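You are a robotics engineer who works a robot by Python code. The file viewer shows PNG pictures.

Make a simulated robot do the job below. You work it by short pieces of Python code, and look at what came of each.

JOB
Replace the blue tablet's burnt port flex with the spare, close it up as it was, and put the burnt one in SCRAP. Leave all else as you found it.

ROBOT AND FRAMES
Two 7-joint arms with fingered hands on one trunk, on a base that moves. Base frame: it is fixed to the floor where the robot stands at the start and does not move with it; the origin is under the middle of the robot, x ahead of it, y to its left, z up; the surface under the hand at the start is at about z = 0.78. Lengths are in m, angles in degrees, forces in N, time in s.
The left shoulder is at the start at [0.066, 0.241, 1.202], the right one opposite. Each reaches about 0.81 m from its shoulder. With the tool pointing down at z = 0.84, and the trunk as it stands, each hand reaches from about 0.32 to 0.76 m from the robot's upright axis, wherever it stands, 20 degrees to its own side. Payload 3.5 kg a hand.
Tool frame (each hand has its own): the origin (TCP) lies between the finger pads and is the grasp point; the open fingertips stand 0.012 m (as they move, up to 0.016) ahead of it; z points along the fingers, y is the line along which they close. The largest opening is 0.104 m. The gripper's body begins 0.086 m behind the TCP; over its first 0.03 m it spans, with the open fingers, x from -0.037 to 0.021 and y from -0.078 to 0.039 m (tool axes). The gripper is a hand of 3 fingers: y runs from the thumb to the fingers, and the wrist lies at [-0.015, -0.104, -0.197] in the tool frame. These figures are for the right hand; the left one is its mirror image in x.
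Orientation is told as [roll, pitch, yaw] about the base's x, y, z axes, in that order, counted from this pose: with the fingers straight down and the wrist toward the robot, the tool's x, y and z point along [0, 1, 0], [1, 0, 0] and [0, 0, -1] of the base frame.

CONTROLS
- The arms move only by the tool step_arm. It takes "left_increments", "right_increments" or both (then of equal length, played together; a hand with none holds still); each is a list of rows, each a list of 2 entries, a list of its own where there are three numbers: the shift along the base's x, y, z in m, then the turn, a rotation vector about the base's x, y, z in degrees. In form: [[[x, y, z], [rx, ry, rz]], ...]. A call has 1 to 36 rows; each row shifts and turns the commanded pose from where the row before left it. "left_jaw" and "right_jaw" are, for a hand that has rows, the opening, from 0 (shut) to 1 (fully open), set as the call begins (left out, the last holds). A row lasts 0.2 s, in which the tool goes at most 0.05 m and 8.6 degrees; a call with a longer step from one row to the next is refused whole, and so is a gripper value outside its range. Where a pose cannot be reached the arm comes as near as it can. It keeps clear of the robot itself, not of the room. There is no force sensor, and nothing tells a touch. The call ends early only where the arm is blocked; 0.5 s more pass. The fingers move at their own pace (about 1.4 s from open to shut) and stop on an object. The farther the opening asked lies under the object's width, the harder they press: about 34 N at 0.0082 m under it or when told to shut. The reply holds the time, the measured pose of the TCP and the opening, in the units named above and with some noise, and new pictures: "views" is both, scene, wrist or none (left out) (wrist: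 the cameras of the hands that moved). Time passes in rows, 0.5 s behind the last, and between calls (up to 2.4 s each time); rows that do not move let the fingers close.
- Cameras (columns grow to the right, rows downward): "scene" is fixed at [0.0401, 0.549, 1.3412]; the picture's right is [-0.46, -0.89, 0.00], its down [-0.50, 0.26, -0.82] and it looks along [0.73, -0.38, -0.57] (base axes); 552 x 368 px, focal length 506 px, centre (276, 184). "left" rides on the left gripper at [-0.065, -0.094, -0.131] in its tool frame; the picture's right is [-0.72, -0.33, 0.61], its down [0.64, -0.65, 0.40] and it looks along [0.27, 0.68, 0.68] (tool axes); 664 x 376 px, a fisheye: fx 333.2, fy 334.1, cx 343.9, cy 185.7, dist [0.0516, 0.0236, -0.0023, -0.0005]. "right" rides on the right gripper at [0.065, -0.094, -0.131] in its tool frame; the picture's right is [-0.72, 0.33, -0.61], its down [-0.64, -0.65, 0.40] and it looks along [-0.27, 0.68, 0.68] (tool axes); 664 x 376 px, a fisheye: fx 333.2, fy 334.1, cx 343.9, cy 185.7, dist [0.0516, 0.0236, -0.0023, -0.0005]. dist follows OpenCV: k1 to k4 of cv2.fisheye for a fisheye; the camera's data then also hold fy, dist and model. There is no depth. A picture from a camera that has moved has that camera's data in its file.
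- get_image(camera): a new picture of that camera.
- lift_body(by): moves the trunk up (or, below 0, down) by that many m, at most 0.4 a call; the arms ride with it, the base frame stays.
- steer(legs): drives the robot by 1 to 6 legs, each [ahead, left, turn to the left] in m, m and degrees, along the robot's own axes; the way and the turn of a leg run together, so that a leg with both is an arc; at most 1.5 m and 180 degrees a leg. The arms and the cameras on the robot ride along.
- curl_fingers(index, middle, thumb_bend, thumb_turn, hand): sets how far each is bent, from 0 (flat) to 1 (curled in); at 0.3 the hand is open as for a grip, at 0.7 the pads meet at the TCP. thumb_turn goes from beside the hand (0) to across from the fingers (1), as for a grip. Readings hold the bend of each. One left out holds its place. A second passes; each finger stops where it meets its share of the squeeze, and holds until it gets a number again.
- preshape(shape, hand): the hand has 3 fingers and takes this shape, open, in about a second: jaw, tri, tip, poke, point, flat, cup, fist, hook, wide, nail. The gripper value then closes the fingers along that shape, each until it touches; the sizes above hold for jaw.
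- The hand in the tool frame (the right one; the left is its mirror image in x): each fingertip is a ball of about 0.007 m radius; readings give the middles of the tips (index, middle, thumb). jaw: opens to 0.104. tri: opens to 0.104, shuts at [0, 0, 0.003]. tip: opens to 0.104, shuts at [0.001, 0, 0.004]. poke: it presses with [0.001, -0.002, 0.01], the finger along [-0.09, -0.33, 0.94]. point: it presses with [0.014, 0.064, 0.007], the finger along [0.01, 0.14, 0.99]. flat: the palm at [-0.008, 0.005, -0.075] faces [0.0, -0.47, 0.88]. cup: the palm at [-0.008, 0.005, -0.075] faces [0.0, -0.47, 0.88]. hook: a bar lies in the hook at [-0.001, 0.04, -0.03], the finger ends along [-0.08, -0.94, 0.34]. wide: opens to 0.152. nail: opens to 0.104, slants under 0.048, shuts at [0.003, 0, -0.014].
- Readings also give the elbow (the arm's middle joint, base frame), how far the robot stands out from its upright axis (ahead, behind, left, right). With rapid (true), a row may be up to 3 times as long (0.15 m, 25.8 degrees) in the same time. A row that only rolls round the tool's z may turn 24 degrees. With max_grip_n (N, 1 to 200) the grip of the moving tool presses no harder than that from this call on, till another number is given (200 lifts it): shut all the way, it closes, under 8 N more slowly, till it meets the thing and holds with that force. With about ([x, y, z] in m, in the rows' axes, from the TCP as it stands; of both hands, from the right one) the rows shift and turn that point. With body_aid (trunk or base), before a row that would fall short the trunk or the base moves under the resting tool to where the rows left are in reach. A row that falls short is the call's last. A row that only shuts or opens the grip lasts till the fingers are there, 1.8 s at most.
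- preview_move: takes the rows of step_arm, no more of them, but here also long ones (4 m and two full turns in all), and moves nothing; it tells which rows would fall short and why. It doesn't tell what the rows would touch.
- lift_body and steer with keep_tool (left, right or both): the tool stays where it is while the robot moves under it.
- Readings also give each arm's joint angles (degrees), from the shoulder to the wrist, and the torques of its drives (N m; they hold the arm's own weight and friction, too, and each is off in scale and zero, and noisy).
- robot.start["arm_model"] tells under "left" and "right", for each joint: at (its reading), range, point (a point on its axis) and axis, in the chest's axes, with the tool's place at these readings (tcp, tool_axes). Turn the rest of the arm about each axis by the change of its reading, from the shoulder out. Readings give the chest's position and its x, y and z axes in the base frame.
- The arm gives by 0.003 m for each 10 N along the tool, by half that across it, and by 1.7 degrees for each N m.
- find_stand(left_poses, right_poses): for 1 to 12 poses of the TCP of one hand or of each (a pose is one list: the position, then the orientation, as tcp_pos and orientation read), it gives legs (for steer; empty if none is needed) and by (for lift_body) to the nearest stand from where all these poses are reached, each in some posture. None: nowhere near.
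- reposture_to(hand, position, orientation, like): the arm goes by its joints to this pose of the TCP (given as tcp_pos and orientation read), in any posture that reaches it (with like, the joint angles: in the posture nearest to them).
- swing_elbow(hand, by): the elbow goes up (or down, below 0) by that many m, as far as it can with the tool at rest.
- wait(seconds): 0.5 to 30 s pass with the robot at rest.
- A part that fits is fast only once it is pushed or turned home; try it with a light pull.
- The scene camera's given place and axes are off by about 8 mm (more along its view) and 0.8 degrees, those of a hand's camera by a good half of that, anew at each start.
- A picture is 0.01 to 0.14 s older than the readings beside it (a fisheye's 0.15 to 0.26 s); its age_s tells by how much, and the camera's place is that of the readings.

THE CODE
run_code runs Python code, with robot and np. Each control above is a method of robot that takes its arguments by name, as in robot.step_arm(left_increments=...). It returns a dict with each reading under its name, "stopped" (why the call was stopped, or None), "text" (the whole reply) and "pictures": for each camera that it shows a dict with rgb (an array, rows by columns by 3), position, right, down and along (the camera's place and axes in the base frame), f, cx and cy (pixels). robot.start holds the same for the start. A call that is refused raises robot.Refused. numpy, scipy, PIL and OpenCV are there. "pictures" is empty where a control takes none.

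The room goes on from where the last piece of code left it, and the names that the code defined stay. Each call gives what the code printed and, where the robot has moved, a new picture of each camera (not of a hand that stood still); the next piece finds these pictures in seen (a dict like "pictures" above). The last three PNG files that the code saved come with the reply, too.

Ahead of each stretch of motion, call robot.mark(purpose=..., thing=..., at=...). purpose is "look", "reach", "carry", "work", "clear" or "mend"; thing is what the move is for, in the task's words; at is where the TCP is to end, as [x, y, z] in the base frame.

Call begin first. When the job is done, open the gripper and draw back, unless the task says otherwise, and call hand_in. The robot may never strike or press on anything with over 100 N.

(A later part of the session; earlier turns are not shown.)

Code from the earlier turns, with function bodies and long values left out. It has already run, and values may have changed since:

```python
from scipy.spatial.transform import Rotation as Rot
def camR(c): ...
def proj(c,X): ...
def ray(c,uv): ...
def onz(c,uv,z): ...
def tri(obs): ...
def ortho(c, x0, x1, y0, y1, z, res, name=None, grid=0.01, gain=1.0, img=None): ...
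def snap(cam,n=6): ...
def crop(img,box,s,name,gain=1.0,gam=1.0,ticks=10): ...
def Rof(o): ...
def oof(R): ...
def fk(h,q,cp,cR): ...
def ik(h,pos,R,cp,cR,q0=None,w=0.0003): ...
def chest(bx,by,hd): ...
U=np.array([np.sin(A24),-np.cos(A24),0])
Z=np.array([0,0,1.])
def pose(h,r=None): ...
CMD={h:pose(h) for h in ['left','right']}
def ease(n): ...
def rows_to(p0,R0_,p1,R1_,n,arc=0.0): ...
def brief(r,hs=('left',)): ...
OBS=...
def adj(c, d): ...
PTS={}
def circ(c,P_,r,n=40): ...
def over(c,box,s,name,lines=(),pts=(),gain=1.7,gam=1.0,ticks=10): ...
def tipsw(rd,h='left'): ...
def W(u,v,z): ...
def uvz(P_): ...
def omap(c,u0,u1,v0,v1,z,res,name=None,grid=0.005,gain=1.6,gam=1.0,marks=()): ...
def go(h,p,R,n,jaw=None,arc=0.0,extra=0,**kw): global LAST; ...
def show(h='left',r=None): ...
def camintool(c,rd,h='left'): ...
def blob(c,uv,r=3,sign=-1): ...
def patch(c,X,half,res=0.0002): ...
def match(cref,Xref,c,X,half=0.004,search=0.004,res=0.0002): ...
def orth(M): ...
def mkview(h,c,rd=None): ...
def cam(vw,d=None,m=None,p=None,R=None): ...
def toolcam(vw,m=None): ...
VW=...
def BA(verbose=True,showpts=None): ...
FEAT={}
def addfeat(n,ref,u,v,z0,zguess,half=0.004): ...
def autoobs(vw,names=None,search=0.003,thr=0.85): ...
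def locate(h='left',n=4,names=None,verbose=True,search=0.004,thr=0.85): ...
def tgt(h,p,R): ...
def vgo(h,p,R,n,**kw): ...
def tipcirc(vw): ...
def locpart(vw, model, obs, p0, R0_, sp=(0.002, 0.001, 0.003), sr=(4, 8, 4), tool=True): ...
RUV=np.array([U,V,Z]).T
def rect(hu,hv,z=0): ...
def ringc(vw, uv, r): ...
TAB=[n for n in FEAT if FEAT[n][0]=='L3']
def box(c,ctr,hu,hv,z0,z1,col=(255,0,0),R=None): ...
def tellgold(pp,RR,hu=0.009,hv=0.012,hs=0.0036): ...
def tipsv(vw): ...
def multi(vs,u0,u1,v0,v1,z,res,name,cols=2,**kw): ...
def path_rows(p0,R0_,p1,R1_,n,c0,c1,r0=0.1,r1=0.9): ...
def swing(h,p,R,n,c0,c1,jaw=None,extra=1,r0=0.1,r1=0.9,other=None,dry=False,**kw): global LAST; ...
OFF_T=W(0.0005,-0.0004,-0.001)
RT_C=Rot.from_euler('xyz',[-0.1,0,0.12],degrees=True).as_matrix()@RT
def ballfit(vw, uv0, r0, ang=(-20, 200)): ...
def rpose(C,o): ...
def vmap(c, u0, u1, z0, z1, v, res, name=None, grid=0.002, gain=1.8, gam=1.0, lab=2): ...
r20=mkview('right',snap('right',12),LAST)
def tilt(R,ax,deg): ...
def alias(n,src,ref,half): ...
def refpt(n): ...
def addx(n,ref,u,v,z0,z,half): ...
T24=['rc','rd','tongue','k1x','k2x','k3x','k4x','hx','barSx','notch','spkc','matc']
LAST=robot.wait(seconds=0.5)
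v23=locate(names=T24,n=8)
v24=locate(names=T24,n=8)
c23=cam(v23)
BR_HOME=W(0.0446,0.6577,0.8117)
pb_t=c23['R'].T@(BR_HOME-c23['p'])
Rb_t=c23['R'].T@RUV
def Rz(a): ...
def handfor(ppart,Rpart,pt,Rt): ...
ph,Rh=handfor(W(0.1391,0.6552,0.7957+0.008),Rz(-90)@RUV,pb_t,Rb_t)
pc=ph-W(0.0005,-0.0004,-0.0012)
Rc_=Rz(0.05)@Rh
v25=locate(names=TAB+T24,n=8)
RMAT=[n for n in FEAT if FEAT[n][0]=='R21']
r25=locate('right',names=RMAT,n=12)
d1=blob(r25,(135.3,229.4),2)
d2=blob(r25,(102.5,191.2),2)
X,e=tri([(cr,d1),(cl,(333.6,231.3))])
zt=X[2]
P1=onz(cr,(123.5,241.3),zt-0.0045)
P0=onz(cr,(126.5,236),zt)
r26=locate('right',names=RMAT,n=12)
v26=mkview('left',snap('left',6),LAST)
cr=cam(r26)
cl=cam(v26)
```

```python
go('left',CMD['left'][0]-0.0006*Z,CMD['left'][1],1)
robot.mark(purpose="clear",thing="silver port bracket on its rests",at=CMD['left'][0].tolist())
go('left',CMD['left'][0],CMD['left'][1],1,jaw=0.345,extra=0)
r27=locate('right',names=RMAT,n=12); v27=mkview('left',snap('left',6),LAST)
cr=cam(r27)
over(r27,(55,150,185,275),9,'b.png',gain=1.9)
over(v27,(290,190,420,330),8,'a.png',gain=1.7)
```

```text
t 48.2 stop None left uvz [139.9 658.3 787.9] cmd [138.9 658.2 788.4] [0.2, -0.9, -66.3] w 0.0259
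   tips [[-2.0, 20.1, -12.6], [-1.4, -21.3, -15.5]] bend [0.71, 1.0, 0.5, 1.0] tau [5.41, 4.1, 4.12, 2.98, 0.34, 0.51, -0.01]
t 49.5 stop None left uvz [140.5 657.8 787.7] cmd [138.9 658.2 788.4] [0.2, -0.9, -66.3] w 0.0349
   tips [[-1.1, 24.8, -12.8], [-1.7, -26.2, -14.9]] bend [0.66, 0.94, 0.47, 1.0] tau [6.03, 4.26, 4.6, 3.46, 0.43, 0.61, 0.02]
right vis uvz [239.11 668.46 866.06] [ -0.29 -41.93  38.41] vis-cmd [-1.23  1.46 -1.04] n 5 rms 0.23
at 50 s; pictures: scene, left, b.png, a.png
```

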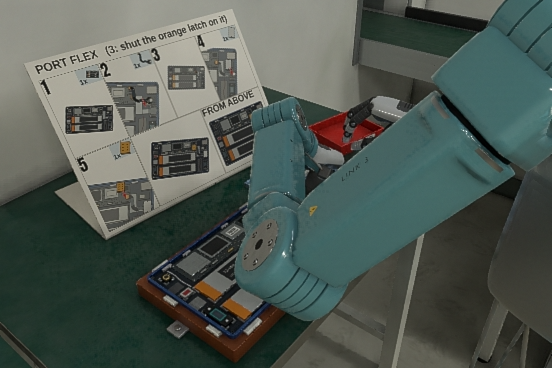

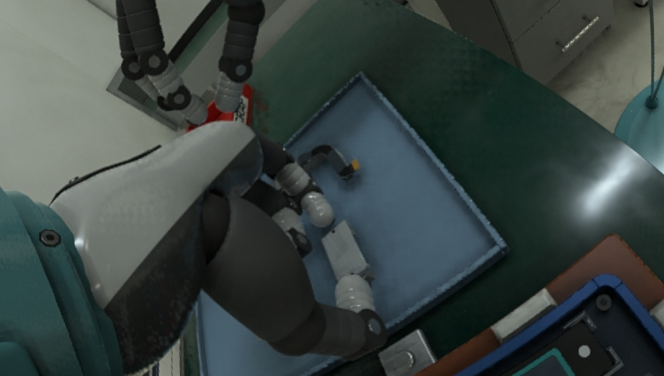

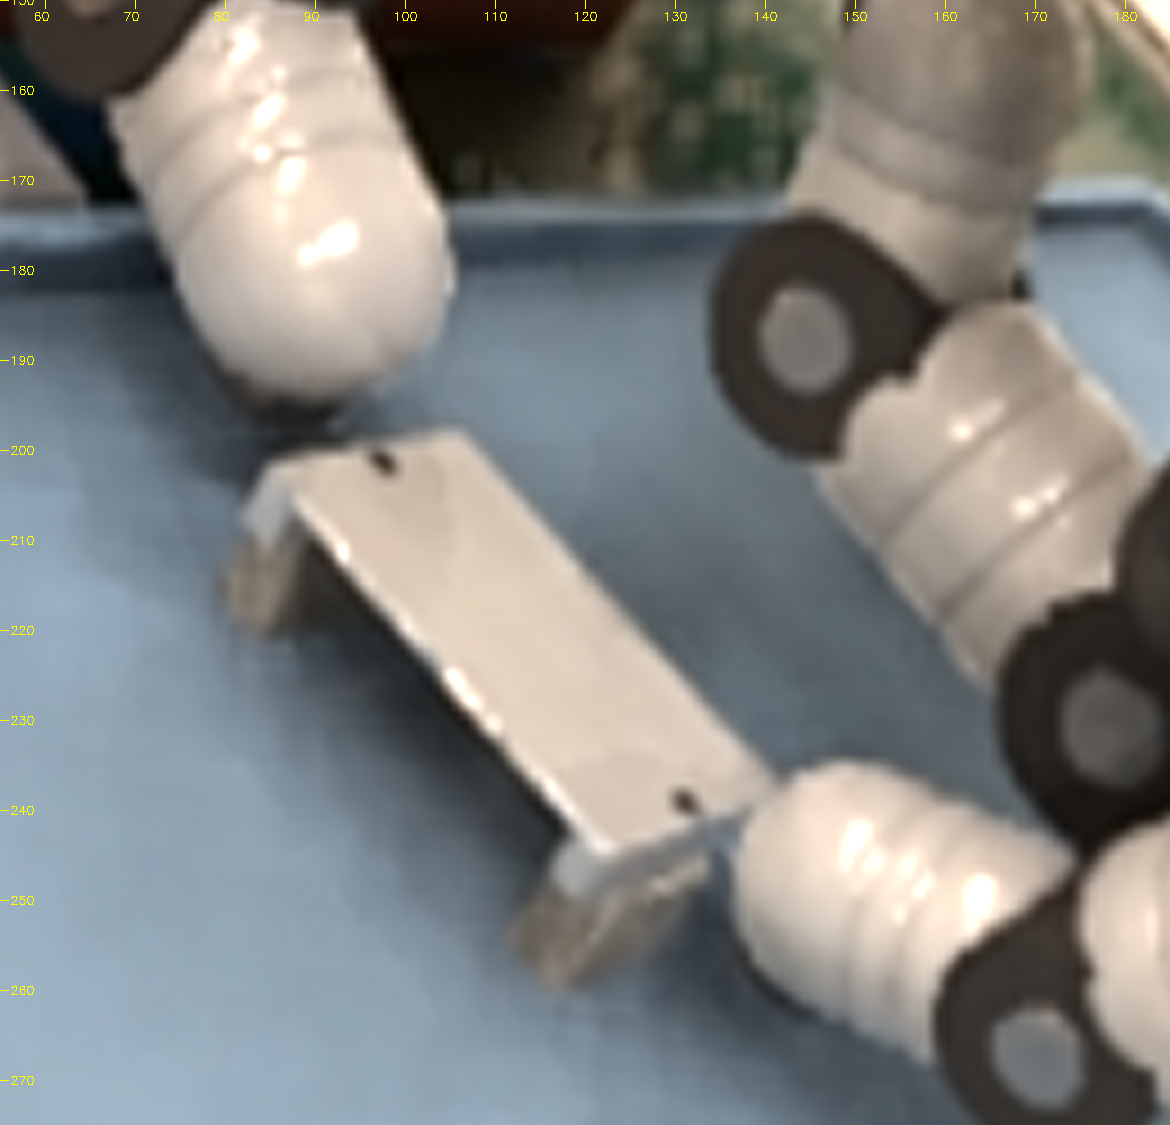

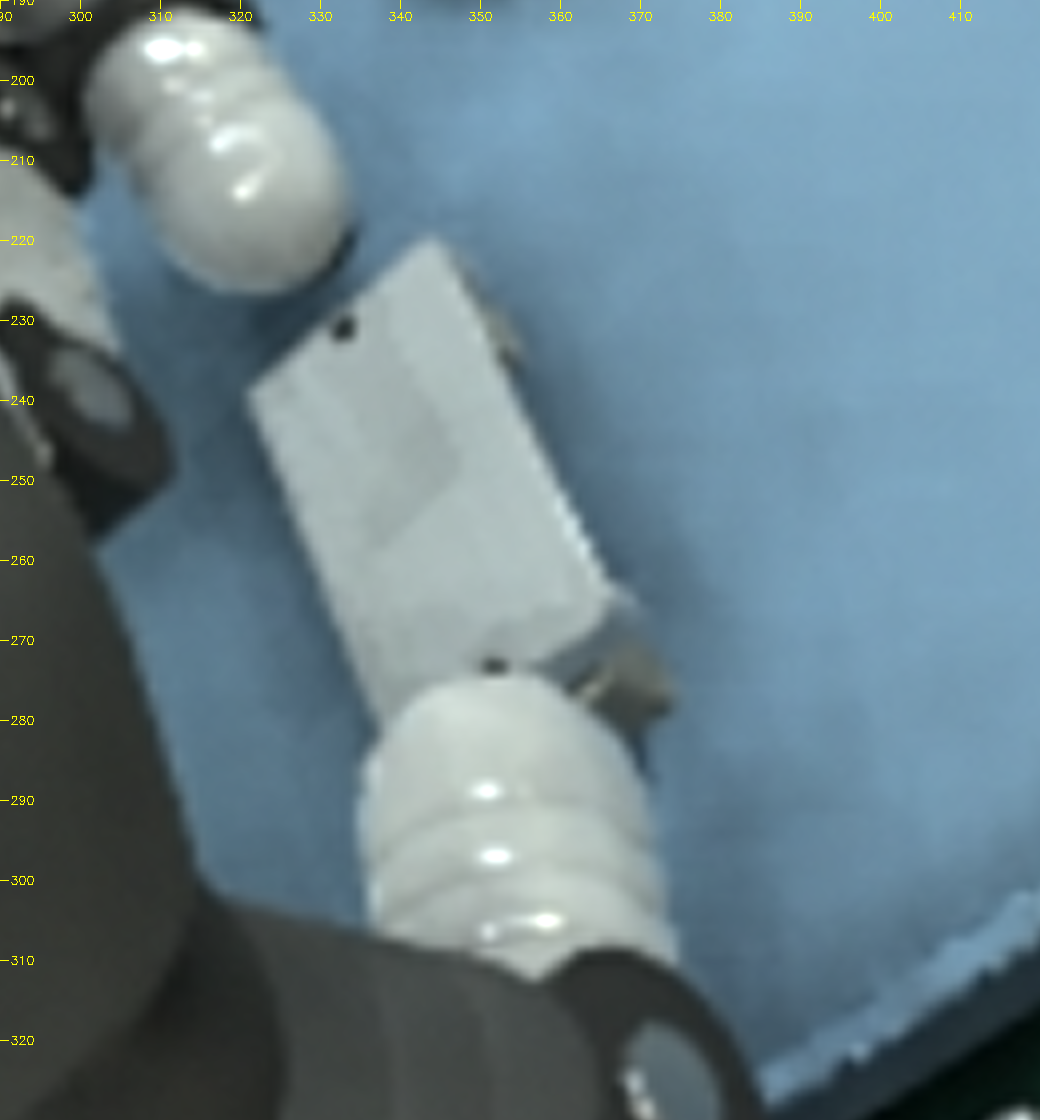

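```python
BR_REST_CMD=(CMD['left'][0].copy(),CMD['left'][1].copy()); BR_REST_V=v27; BR_REST_R=r27
RL=tilt(RT_C,[1,0,0],2.5)
print((RL@[0,-0.03,-0.015])[2],(RL@[0,0.03,-0.012])[2])
pL=W(0.010,0.6955,0.8245)-RL@np.array([-0.0015,0.029,-0.0115])-OFF_T
print(uvz(pL))
swing('left',pL,RL,9,0.055*Z,0.035*Z+W(0.005,0,0),r0=0.2,r1=0.9,dry=True)
robot.mark(purpose="reach",thing="orange latch of the flex's connector",at=(pL-0.008*Z).tolist())
swing('left',pL,RL,9,0.055*Z,0.035*Z+W(0.005,0,0),r0=0.2,r1=0.9,jaw=0.42,extra=2)
v28=locate(names=TAB,n=12); r28=mkview('right',snap('right',12),LAST); print(tipsv(v28))
over(v28,(290,190,400,300),10,'a.png',tipcirc(v28),gain=1.9)
omap(cam(v28),-0.025,0.065,0.635,0.715,0.8085,0.00007,'b.png',gain=2.2)
over(r28,(0,30,110,120),11,'c.png',gain=1.9)
```

```text
0.016247535774888477 0.010728602929244697
[-0.02    0.6973  0.8152]
left_increments [[137, 659, 798], [129, 661, 810], [110, 666, 823], [79, 673, 833], [44, 682, 837], [12, 690, 835], [-8, 695, 828], [-18, 697, 821], [-20, 697, 815], [-20, 697, 815]]
max 0.03662717034246617 0.5998524621131681
every row is in reach
left fingertips at the last pose, as now bent (base frame): [[0.638, 0.278, 0.826], [0.635, 0.307, 0.863], [0.616, 0.324, 0.83]]
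t 52.1 stop None left uvz [-19.4 697.3 813.6] cmd [-20.  697.3 815.2] [0.1, 2.6, -66.3] w 0.044
   tips [[-0.6, 28.5, -14.0], [-0.8, -29.6, -14.9]] bend [0.62, 0.93, 0.4, 1.0] tau [4.38, 9.71, 5.78, 2.72, 0.52, 0.49, -0.01]
left vis uvz [-19.43 697.18 813.66] [  0.03   2.57 -66.2 ] vis-cmd [ 0.53 -0.15 -1.56] n 18 rms 0.19
[array([  9.7, 696.5, 826.4]), array([-20.3, 705.1, 862.6]), array([-48.3, 696.5, 829.9])]
at 52 s; pictures: scene, left, a.png, b.png, c.png
```

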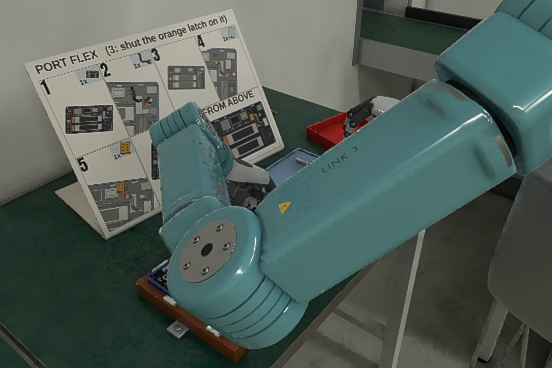

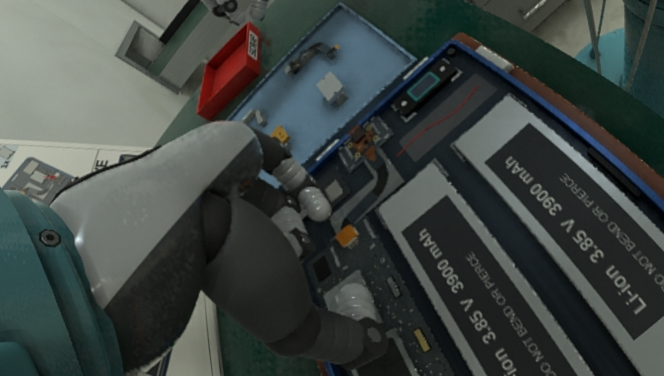

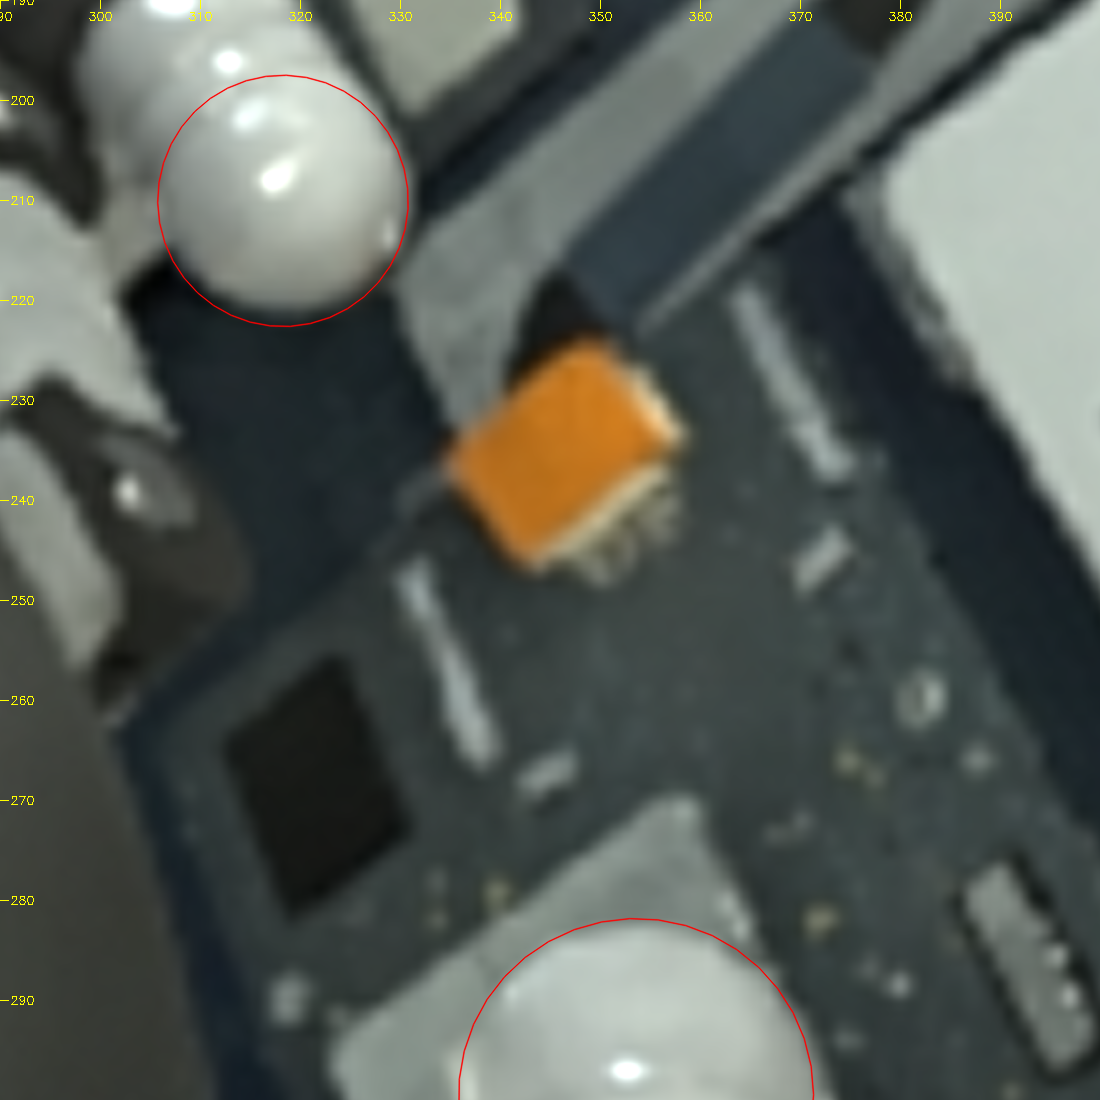

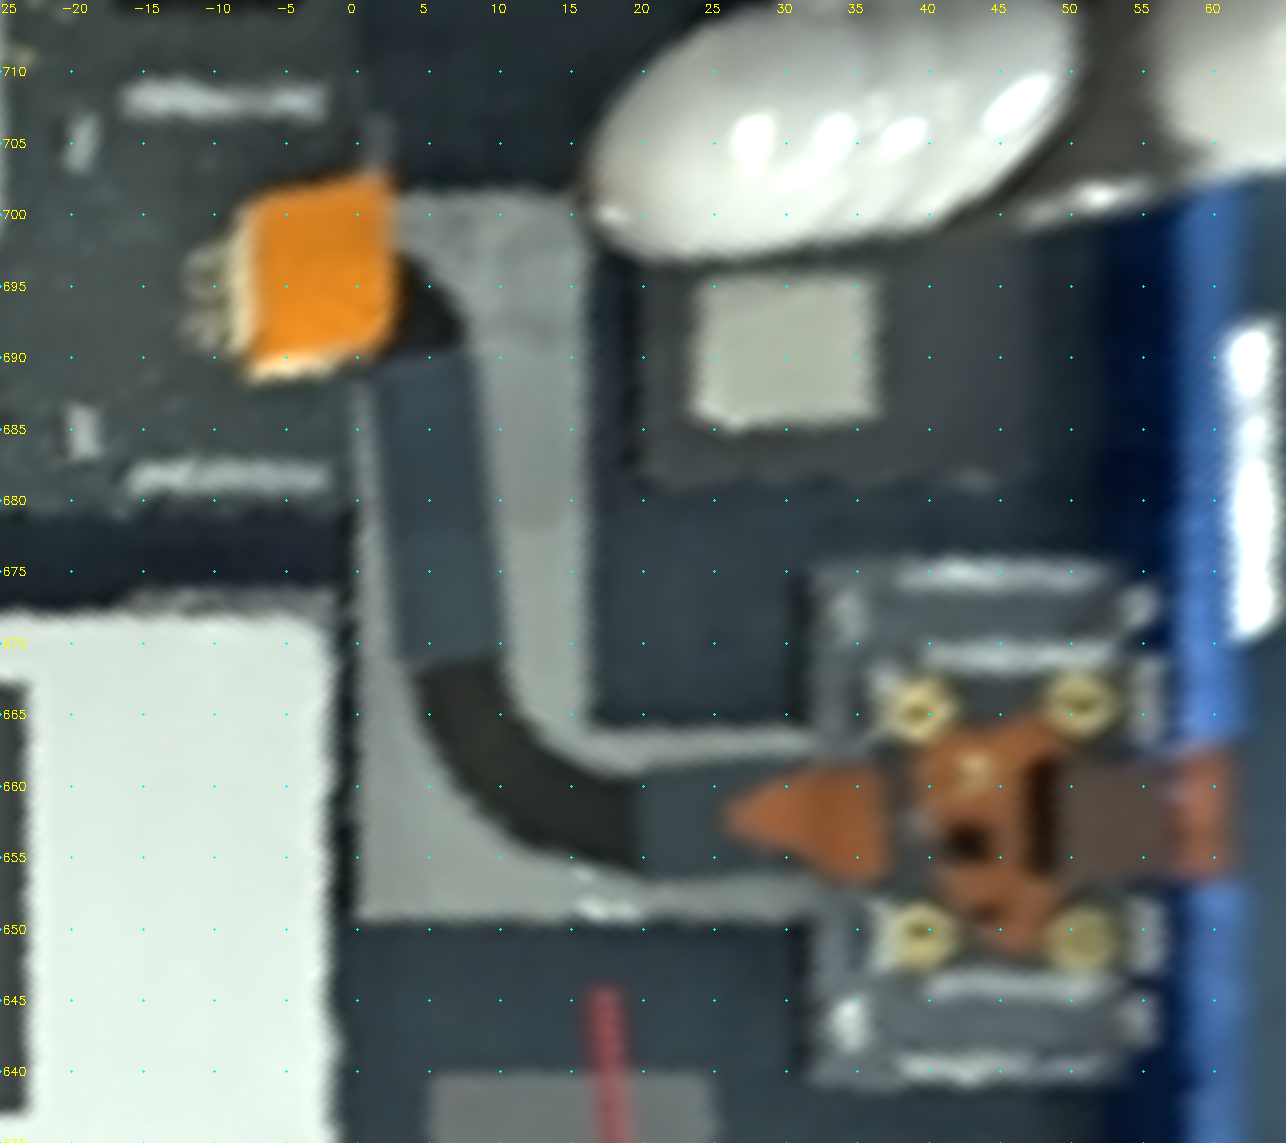

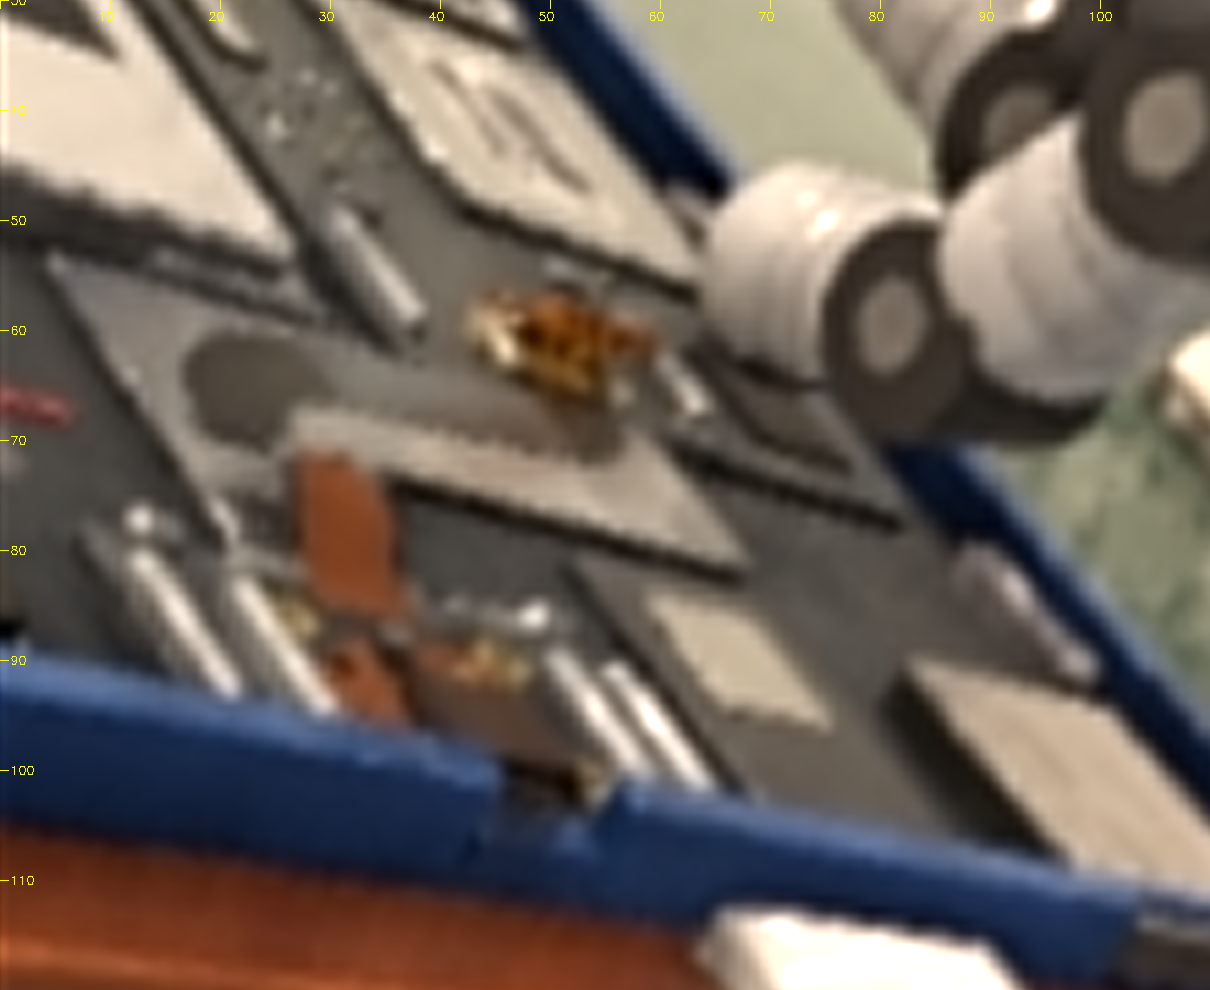

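```python
VW['L28']=v28; OBS['L28']=dict(v28['obs']); VW['L24']=v24; OBS['L24']={(k[:-1] if k.endswith('x') else k):uv for k,uv in v24['obs'].items() if k in('rc','rd','tongue','k1x','k2x','k3x','k4x','barSx')}
c28=cam(v28)
for n,(u,v) in dict(o3=(39.2,665.3),o1=(50.7,665.8),o4=(39.3,649.5),o2=(50.7,649.2)).items():
    OBS['L28'][n]=ringc(v28,proj(c28,W(u/1e3,v/1e3,0.8085))[0],4); print(n,OBS['L28'][n])
OBS['L24'].update(o1=ringc(v24,(367.8,244),4),o2=ringc(v24,(379.5,267.3),4),s1=tuple(blob(v24,(385.7,317.7),5,1)))
OBS['L28']['s1']=tuple(blob(v28,proj(c28,PTS['s1'])[0],5,1))
BA(showpts=['o1','o2','s1','k1','k2'])
c28=cam(v28); cr=cam(r20,VW['R19']['d'])
for n,a,b in [('free near',(348.7,223.3),(72,127)),('free far',(334,236),(78.7,121.7)),('hinge near',(357,233.5),(59,123.5)),('hinge far',(342.7,247),(66,121))]:
    X,e=tri([(c28,a),(cr,b)]); print(n,(uvz(X)*1000).round(1),e)
for n in ['o1','o2','o3','o4']: print(n,(uvz(onz(c28,OBS['L28'][n],PTS['o1'][2]))*1000).round(2))
crop(v28['rgb'],(330,105,400,175),16,'a.png',gain=2.4)
```

```text
o3 (np.float64(358.20196106058063), np.float64(151.05917492206004))
o1 (np.float64(355.3371129448279), np.float64(145.34462428517182))
o4 (np.float64(375.4700763023371), np.float64(137.26115348635508))
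o2 (np.float64(368.96810509408084), np.float64(132.37021349028672))
cost 172.04273681458892
left [ 0.01  0.47 -0.3 ] [ 0.1 -4.4 -4. ] sd [0.3 0.4 0.5]
right [-0.43  0.23 -0.18] [-5.6 -0.8  7.7] sd [0.6 0.6 0.6]
L0 15 rms 0.21 max 0.53 rc [0.02 0.05 0.04] [-0.1 -0.6 -0.7]
L1 32 rms 0.15 max 0.58 pad2 [0.03 0.03 0.  ] [-1.3  0.5  0. ]
L2 37 rms 0.14 max 0.63 k3 [-0.01 -0.04 -0.02] [ 0.1 -0.3  0.6]
R0 28 rms 0.18 max 0.59 pad2 [-0.08  0.09  0.01] [ 0.4 -0.3 -0.4]
R1 12 rms 0.13 max 0.25 rc [-0.02  0.05  0.07] [-0.1 -0.7  0.2]
R2 11 rms 0.23 max 0.67 k3 [ 0.12 -0.03 -0.02] [-0.2  0.3  0.1]
L3 30 rms 0.10 max 0.31 b1 [0.02 0.1  0.02] [ 0.   0.2 -1. ]
L8 9 rms 0.16 max 0.28 barS [ 0.02 -0.01  0.07] [ 0.  -0.3  0.3]
L4 21 rms 0.12 max 0.51 pad2 [-0.1   0.06  0.04] [-0.  -0.6  1.5]
L6 16 rms 0.08 max 0.20 gy [0.01 0.01 0.05] [-0.  -0.7 -0.4]
L7 17 rms 0.08 max 0.31 pad2 [-0.    0.01 -0.11] [ 0.2  0.1 -0.8]
L19 9 rms 0.17 max 0.53 pad2 [ 0.01 -0.04  0.  ] [0.1 0.5 0.2]
L16 10 rms 0.17 max 0.67 pad2 [ 0.02 -0.04 -0.13] [ 0.2  0.6 -0.1]
L17 10 rms 0.09 max 0.28 b1 [ 0.   -0.06  0.02] [-0.2  0.3  0.2]
R19 11 rms 0.20 max 0.37 k4 [ 0.07 -0.02  0.11] [ 0.2 -0.2  0.2]
L21 18 rms 0.10 max 0.26 port [ 0.02  0.04 -0.07] [-0.3 -0.3  0.2]
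R21 18 rms 0.12 max 0.34 port [-0.01 -0.03 -0.25] [-0.1  0.4 -0.5]
L28 21 rms 0.72 max 4.57 o1 [-0.04 -0.01  0.08] [-0.   0.7  0.5]
L24 11 rms 0.21 max 0.68 o1 [-0.07 -0.02 -0.01] [ 0.8  0.5 -0. ]
k1 [214.5 682.1 792.3] sd [0.4 0.4 0.5]
k2 [231.1 682.  792.2] sd [0.4 0.4 0.5]
o1 [ 50.5 665.6 807.5] sd [0.4 0.3 0.5]
o2 [ 50.  650.7 805.3] sd [0.4 0.3 0.5]
s1 [ 43.3 621.9 810.8] sd [0.3 0.3 0.4]
[[0.4, 0.1], [0.7, -0.1], [-0.6, -2.5], [0.0, 0.7], [0.5, 0.1], [1.7, 0.2], [0.7, -1.2], [-1.2, -0.8], [0.3, 1.3], [1.2, 0.2], [0.3, 0.4], [0.1, -0.1], [-0.3, -0.3], [-0.9, -2.6], [-1.0, -1.2], [0.2, -0.2]]
free near [ -1.  688.9 813.4] [array([-0.3, -0.1]), array([-0.3,  0. ])]
free far [ -2.2 699.9 814.7] [array([-0.3, -0.1]), array([-0.3,  0. ])]
hinge near [ -8.  688.4 810.4] [array([-0.2, -0.1]), array([-0.2,  0. ])]
hinge far [ -8.7 700.1 810.1] [array([-0.3, -0.2]), array([-0.3,  0. ])]
o1 [ 47.63 662.94 807.49]
o2 [ 48.01 650.73 807.49]
o3 [ 41.97 663.39 807.49]
o4 [ 40.76 649.22 807.49]
at 52 s; pictures: a.png
```

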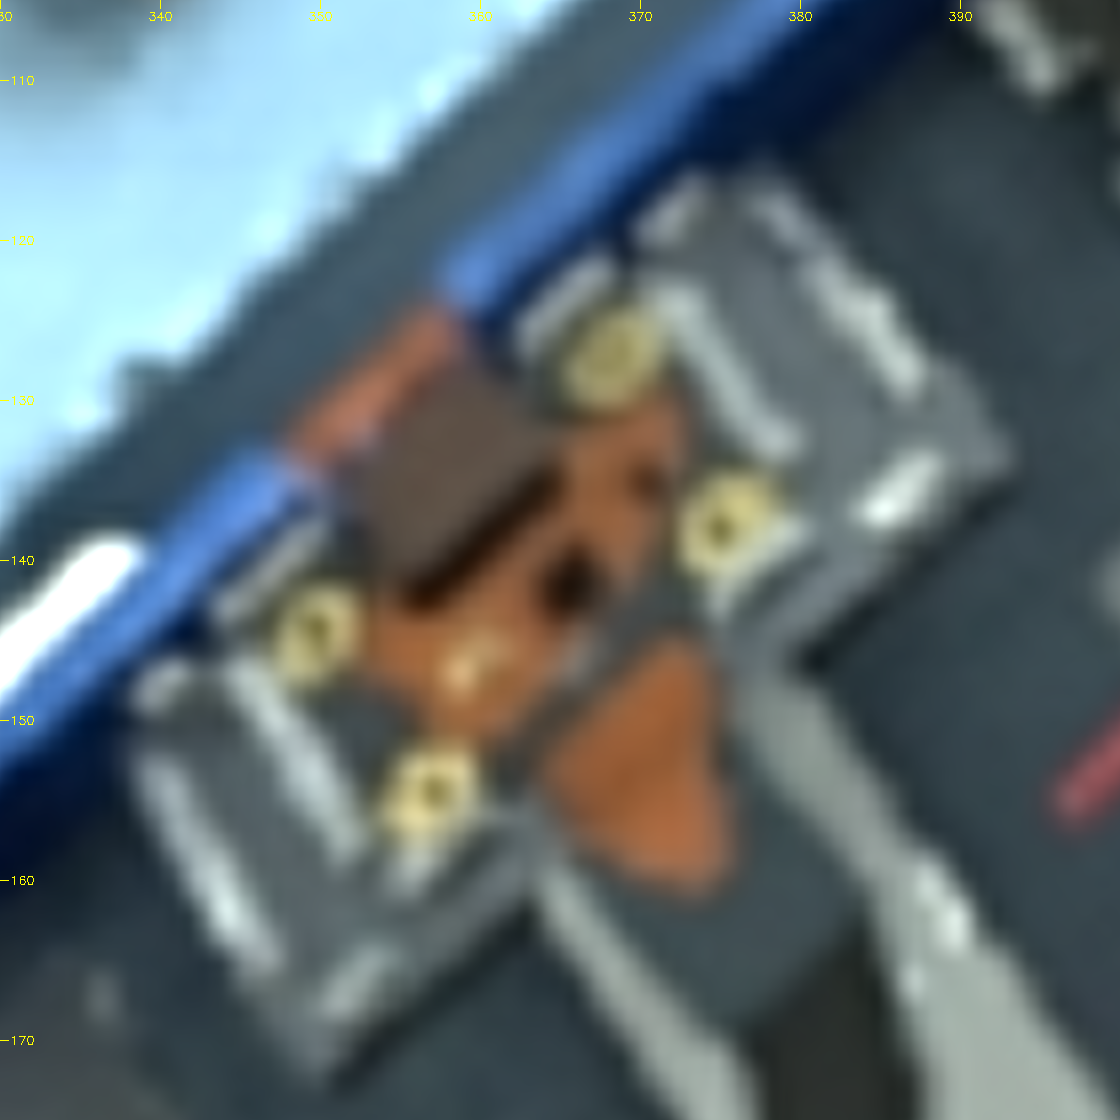

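```python
OBS['L28'].update(o1=(349.8,144.5),o2=(368.3,127.3),o3=(356.9,154.4),o4=(375.2,137.7)); OBS['L24'].update(o1=(367.8,244),o2=(379.5,267.3))
BA(verbose=False)
c28=cam(v28); zo=(PTS['o1'][2]+PTS['o2'][2])/2; print(uvz(PTS['o1']),uvz(PTS['o2']))
OLD={n:onz(c28,OBS['L28'][n],zo) for n in ['o1','o2','o3','o4']}
for n in OLD: print(n,(uvz(OLD[n])*1000).round(2))
b0=tipsv(v28)[0]; print(b0)
def waypts(h,b0,wps,extra=2,**kw):
    # wps: places (u,v,z in mm) of a point that rides with the hand and is now at b0
    global LAST
    P=[np.array(b0,float)]+[np.array(w,float) for w in wps]
    rows=[[W(*((P[i+1]-P[i])/1000)).tolist(),[0,0,0]] for i in range(len(wps))]+[[[0,0,0],[0,0,0]]]*extra
    LAST=robot.step_arm(**{h+'_increments':rows},**kw); CMD[h]=(CMD[h][0]+W(*((P[-1]-P[0])/1000)),CMD[h][1]); show(h)
robot.mark(purpose="work",thing="orange latch of the flex's connector: open it",at=(CMD['left'][0]+W(-0.0105,-0.002,-0.0075)).tolist())
waypts('left',b0,[(9.2,695.4,823),(8.5,694.5,818.5),(7.3,694.4,815.7),(5.3,694.4,815.8),(3.9,694.4,817.2),(2.3,694.4,818.3),(0.6,694.4,818.8),(-0.8,694.4,818.9)])
v29=locate(names=TAB,n=12); r29=mkview('right',snap('right',12),LAST); print(tipsv(v29))
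over(v29,(290,180,400,290),10,'a.png',tipcirc(v29),gain=1.9)
over(r29,(10,30,100,100),12,'c.png',gain=1.9)
```

```text
[0.0509 0.6656 0.8082] [0.0511 0.6489 0.8082]
o1 [ 50.95 665.56 808.21]
o2 [ 51.13 649.   808.21]
o3 [ 39.75 665.08 808.21]
o4 [ 39.86 649.4  808.21]
[  9.6 696.3 826.4]
t 54.3 stop None left uvz [-29.  695.1 808.7] cmd [-30.4 695.4 807.7] [0.2, 2.4, -66.1] w 0.0435
   tips [[-0.6, 28.5, -14.0], [-0.8, -29.6, -14.9]] bend [0.62, 0.93, 0.4, 1.0] tau [3.95, 11.04, 5.23, 1.85, -0.1, -0.07, -0.01]
left vis uvz [-29.74 695.04 807.46] [  0.1    2.4  -66.21] vis-cmd [ 0.62 -0.39 -0.26] n 16 rms 0.11
[array([ -0.7, 694.3, 820.3]), array([-30.8, 702.9, 856.4]), array([-58.7, 694.3, 823.6])]
at 54 s; pictures: scene, left, a.png, c.png
```

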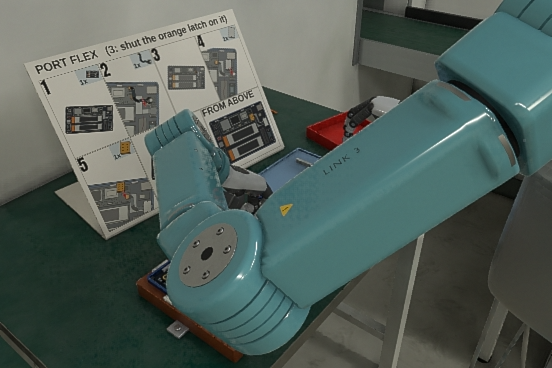

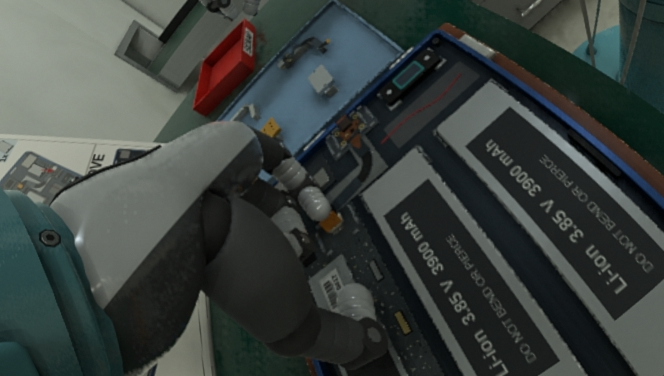

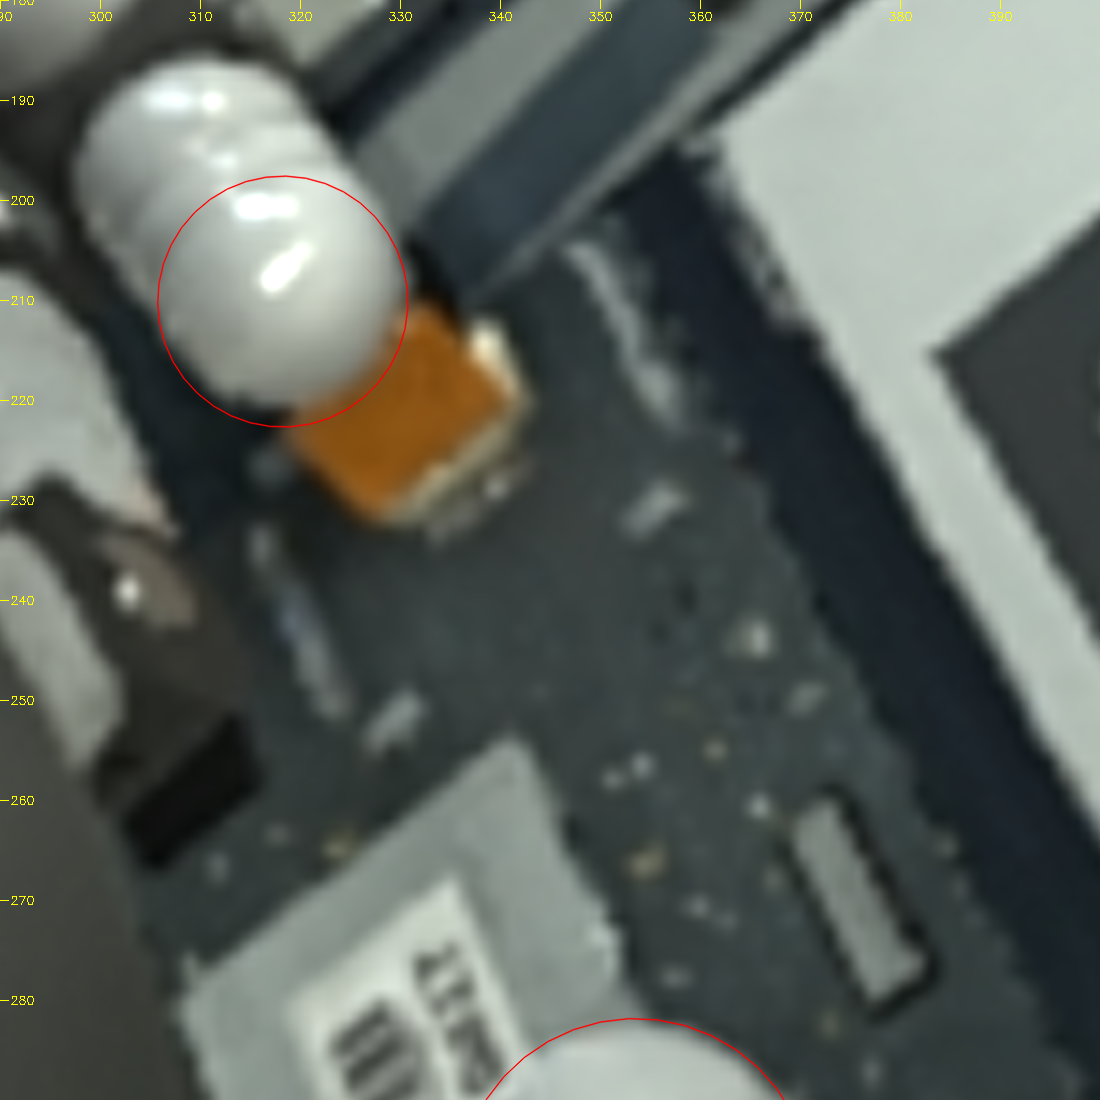

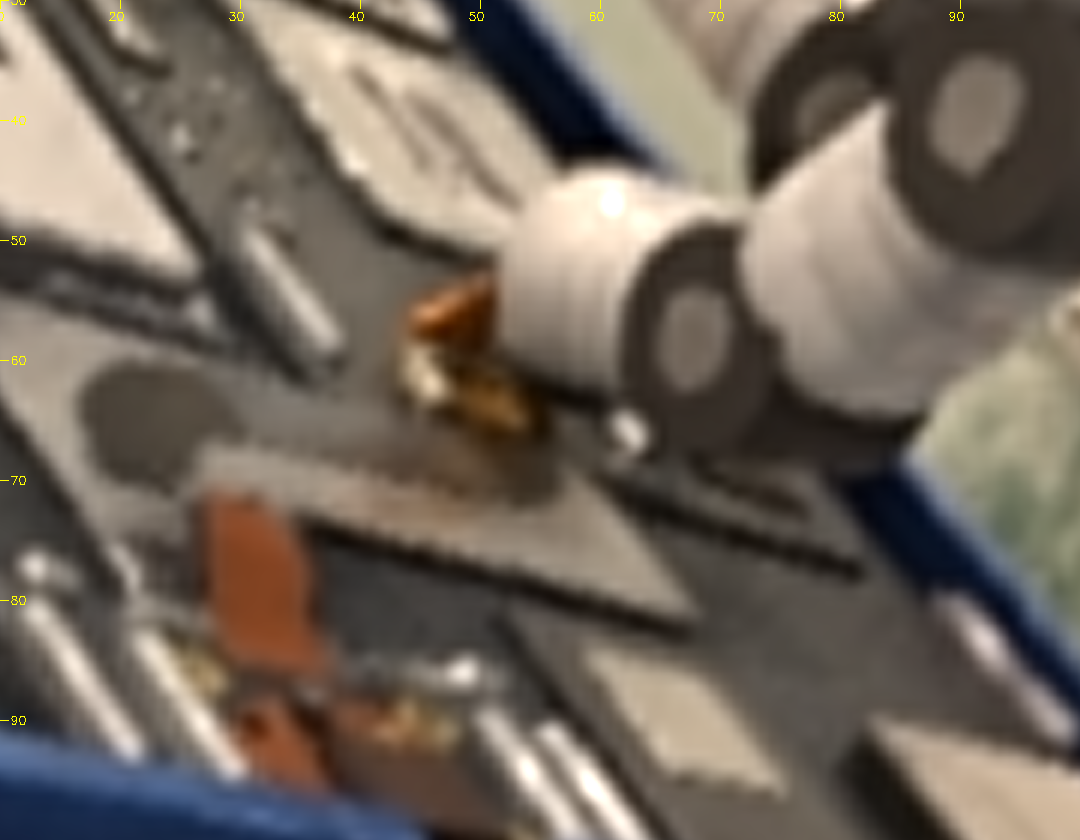

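```python
def latchpts(th,L=0.0078,t=0.0005,hu=-0.0083,hz=0.8098,v0=0.6886,v1=0.7002):
    a=np.radians(th); d=np.cos(a)*U+np.sin(a)*Z; n=-np.sin(a)*U+np.cos(a)*Z
    h0=W(hu,v0,hz)+t*n; h1=W(hu,v1,hz)+t*n
    return np.array([h0,h0+L*d,h1+L*d,h1,h0])
cols={29:(0,255,0),50:(255,255,0),70:(255,0,0),90:(0,255,255),110:(255,0,255)}
over(v29,(305,195,360,245),20,'a.png',[(proj(cam(v29),latchpts(th)),col) for th,col in cols.items()],gain=2,ticks=5)
def rloc(vw,ref,names):
    pass
r29l=locate('right',names=['rcr'] if False else RMAT,n=12)
over(r29l,(35,42,70,75),30,'b.png',[(proj(cam(r29l),latchpts(th)),col) for th,col in cols.items()],gain=2,ticks=5)
over(v28,(320,210,375,260),20,'c.png',[(proj(cam(v28),latchpts(29)),(0,255,0))],gain=2,ticks=5)
```

```text
right vis uvz [239.42 667.78 866.42] [ -0.28 -42.16  38.45] vis-cmd [-0.93  0.78 -0.68] n 6 rms 0.21
at 54 s; pictures: a.png, b.png, c.png
```

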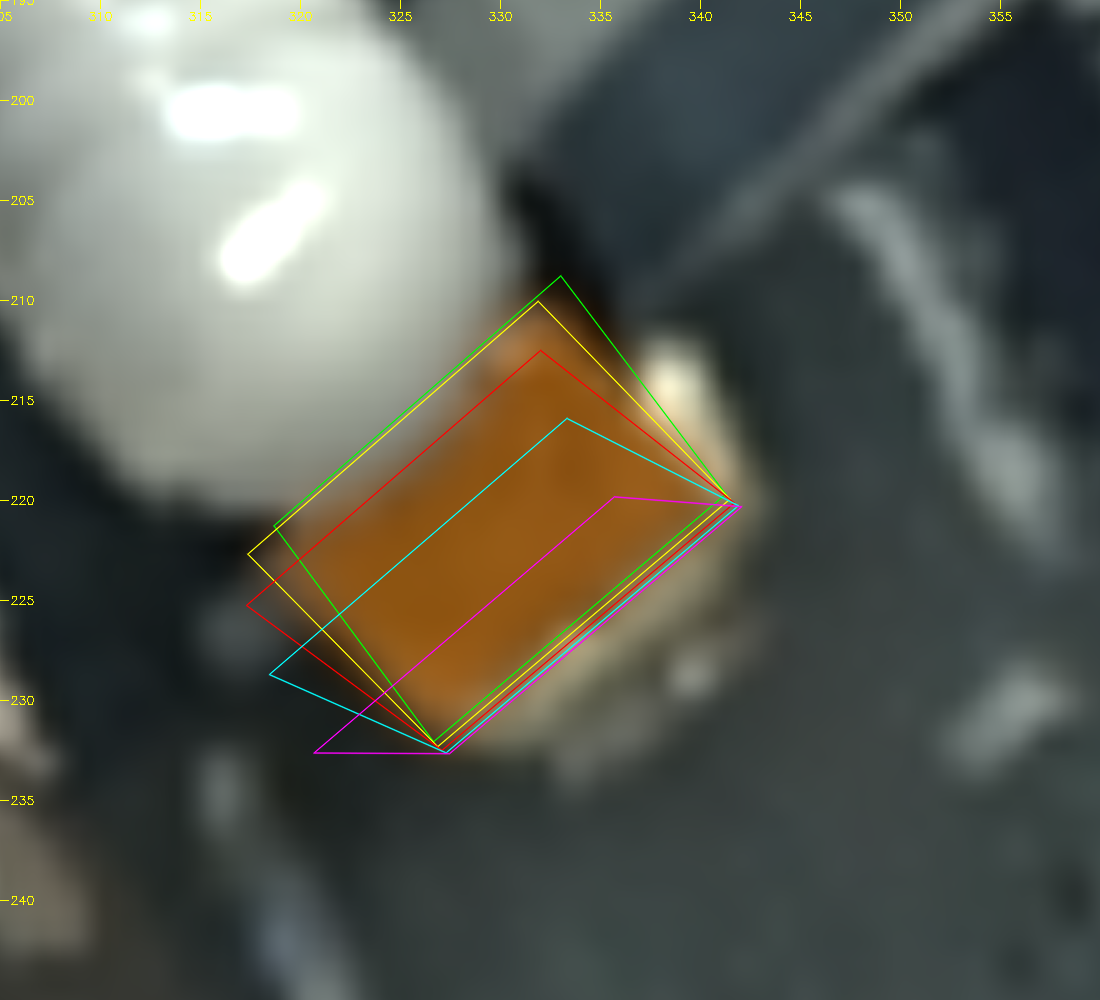

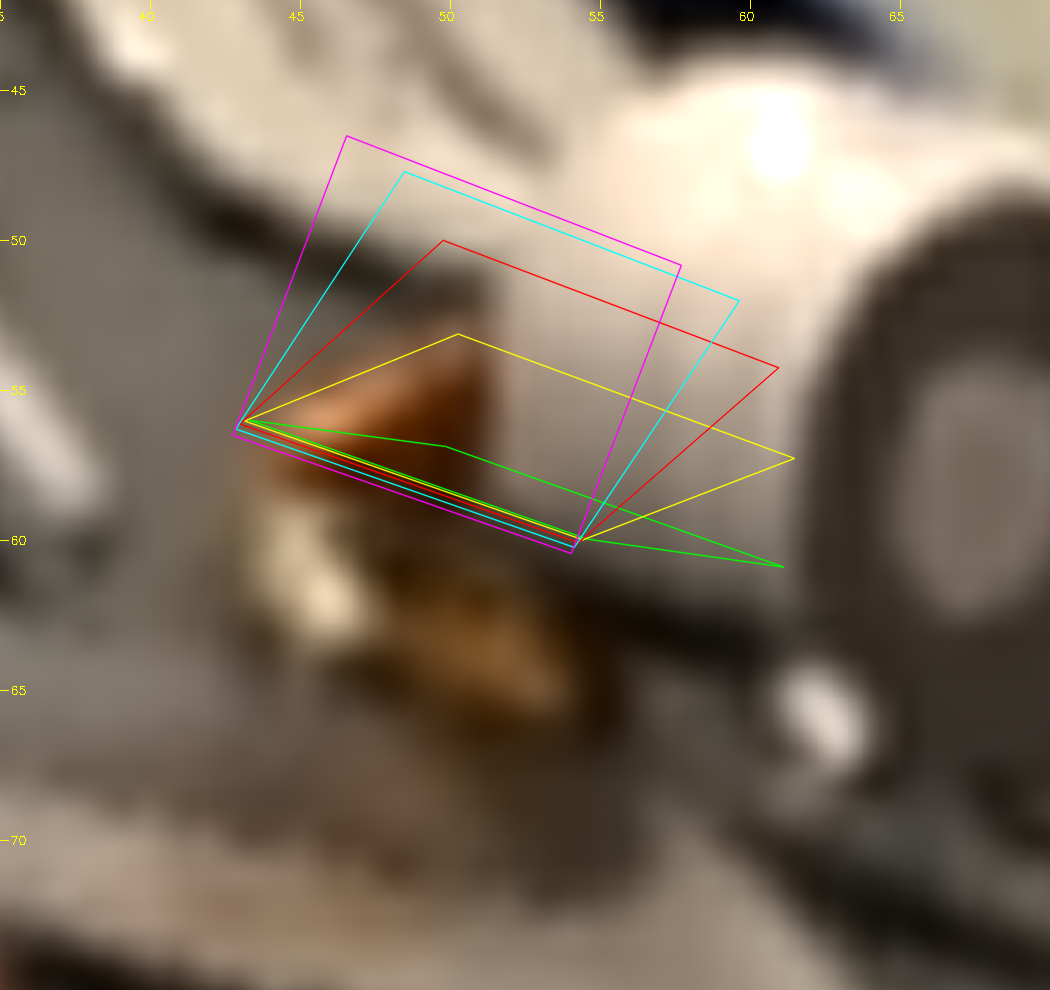

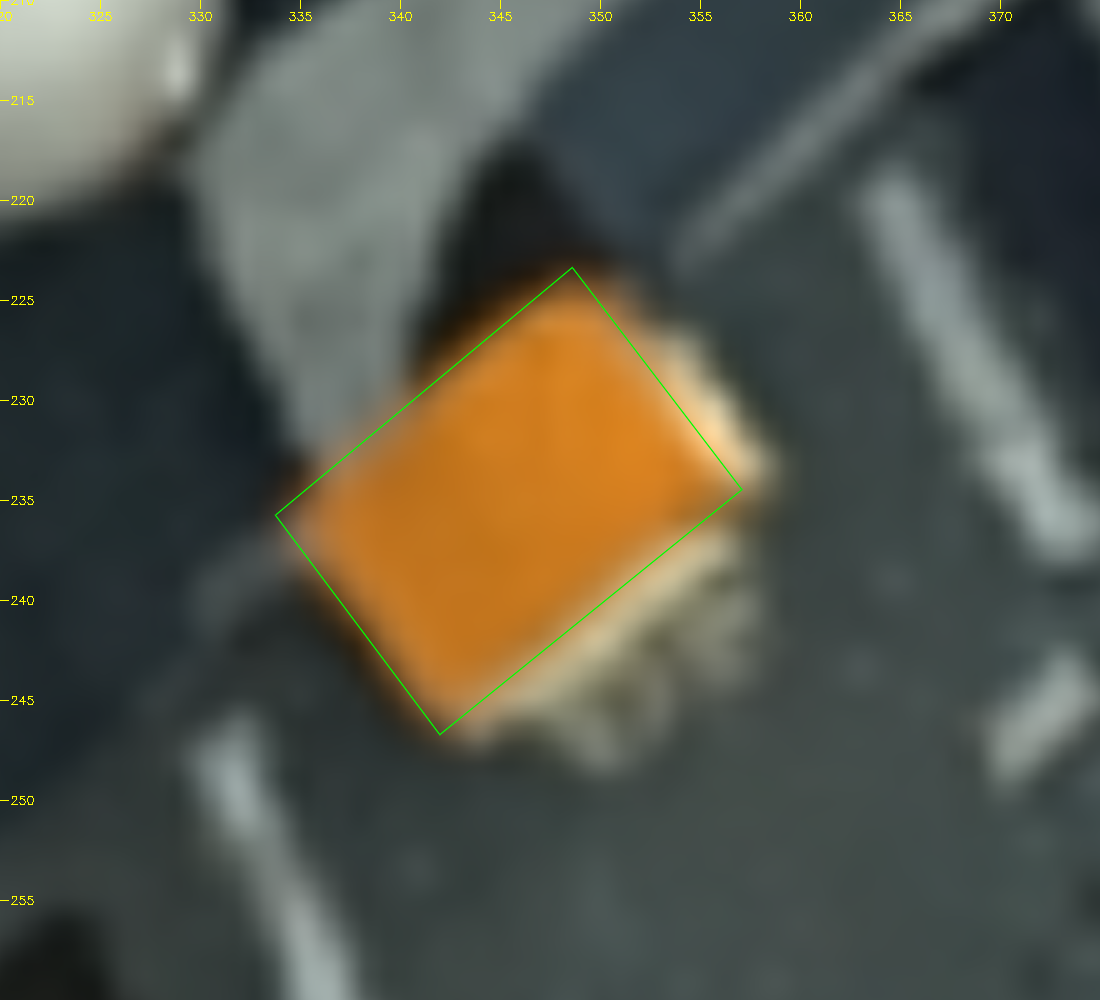

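```python
waypts('left',(-0.8,694.4,818.9),[(0.8,694.4,822.0),(4.0,694.4,821.0),(5.6,694.4,817.5),(5.0,694.4,815.4),(3.5,694.4,815.4),(2.2,694.4,815.5),(1.0,694.4,815.7),(0.0,694.4,816.0)])
v30=locate(names=TAB,n=12); r30=locate('right',names=RMAT,n=12); print(tipsv(v30))
over(v30,(305,190,360,245),20,'a.png',[(proj(cam(v30),latchpts(th)),col) for th,col in cols.items()],gain=2,ticks=5)
over(r30,(35,42,70,75),30,'b.png',[(proj(cam(r30),latchpts(th)),col) for th,col in cols.items()],gain=2,ticks=5)
```

```text
t 56.5 stop None left uvz [-28.7 695.6 804.3] cmd [-29.6 695.4 804.8] [0.1, 2.5, -66.2] w 0.0438
   tips [[-0.6, 28.5, -14.0], [-0.8, -29.6, -14.9]] bend [0.62, 0.93, 0.4, 1.0] tau [5.04, 10.19, 5.55, 2.61, 0.4, 0.29, 0.06]
left vis uvz [-29.34 695.64 803.18] [  0.04   2.52 -66.23] vis-cmd [ 0.23  0.21 -1.65] n 16 rms 0.11
right vis uvz [239.22 668.04 866.31] [ -0.27 -42.08  38.45] vis-cmd [-1.13  1.04 -0.79] n 6 rms 0.24
[array([ -0.3, 694.9, 815.9]), array([-30.3, 703.5, 852.1]), array([-58.3, 694.9, 819.4])]
at 57 s; pictures: scene, left, a.png, b.png
```

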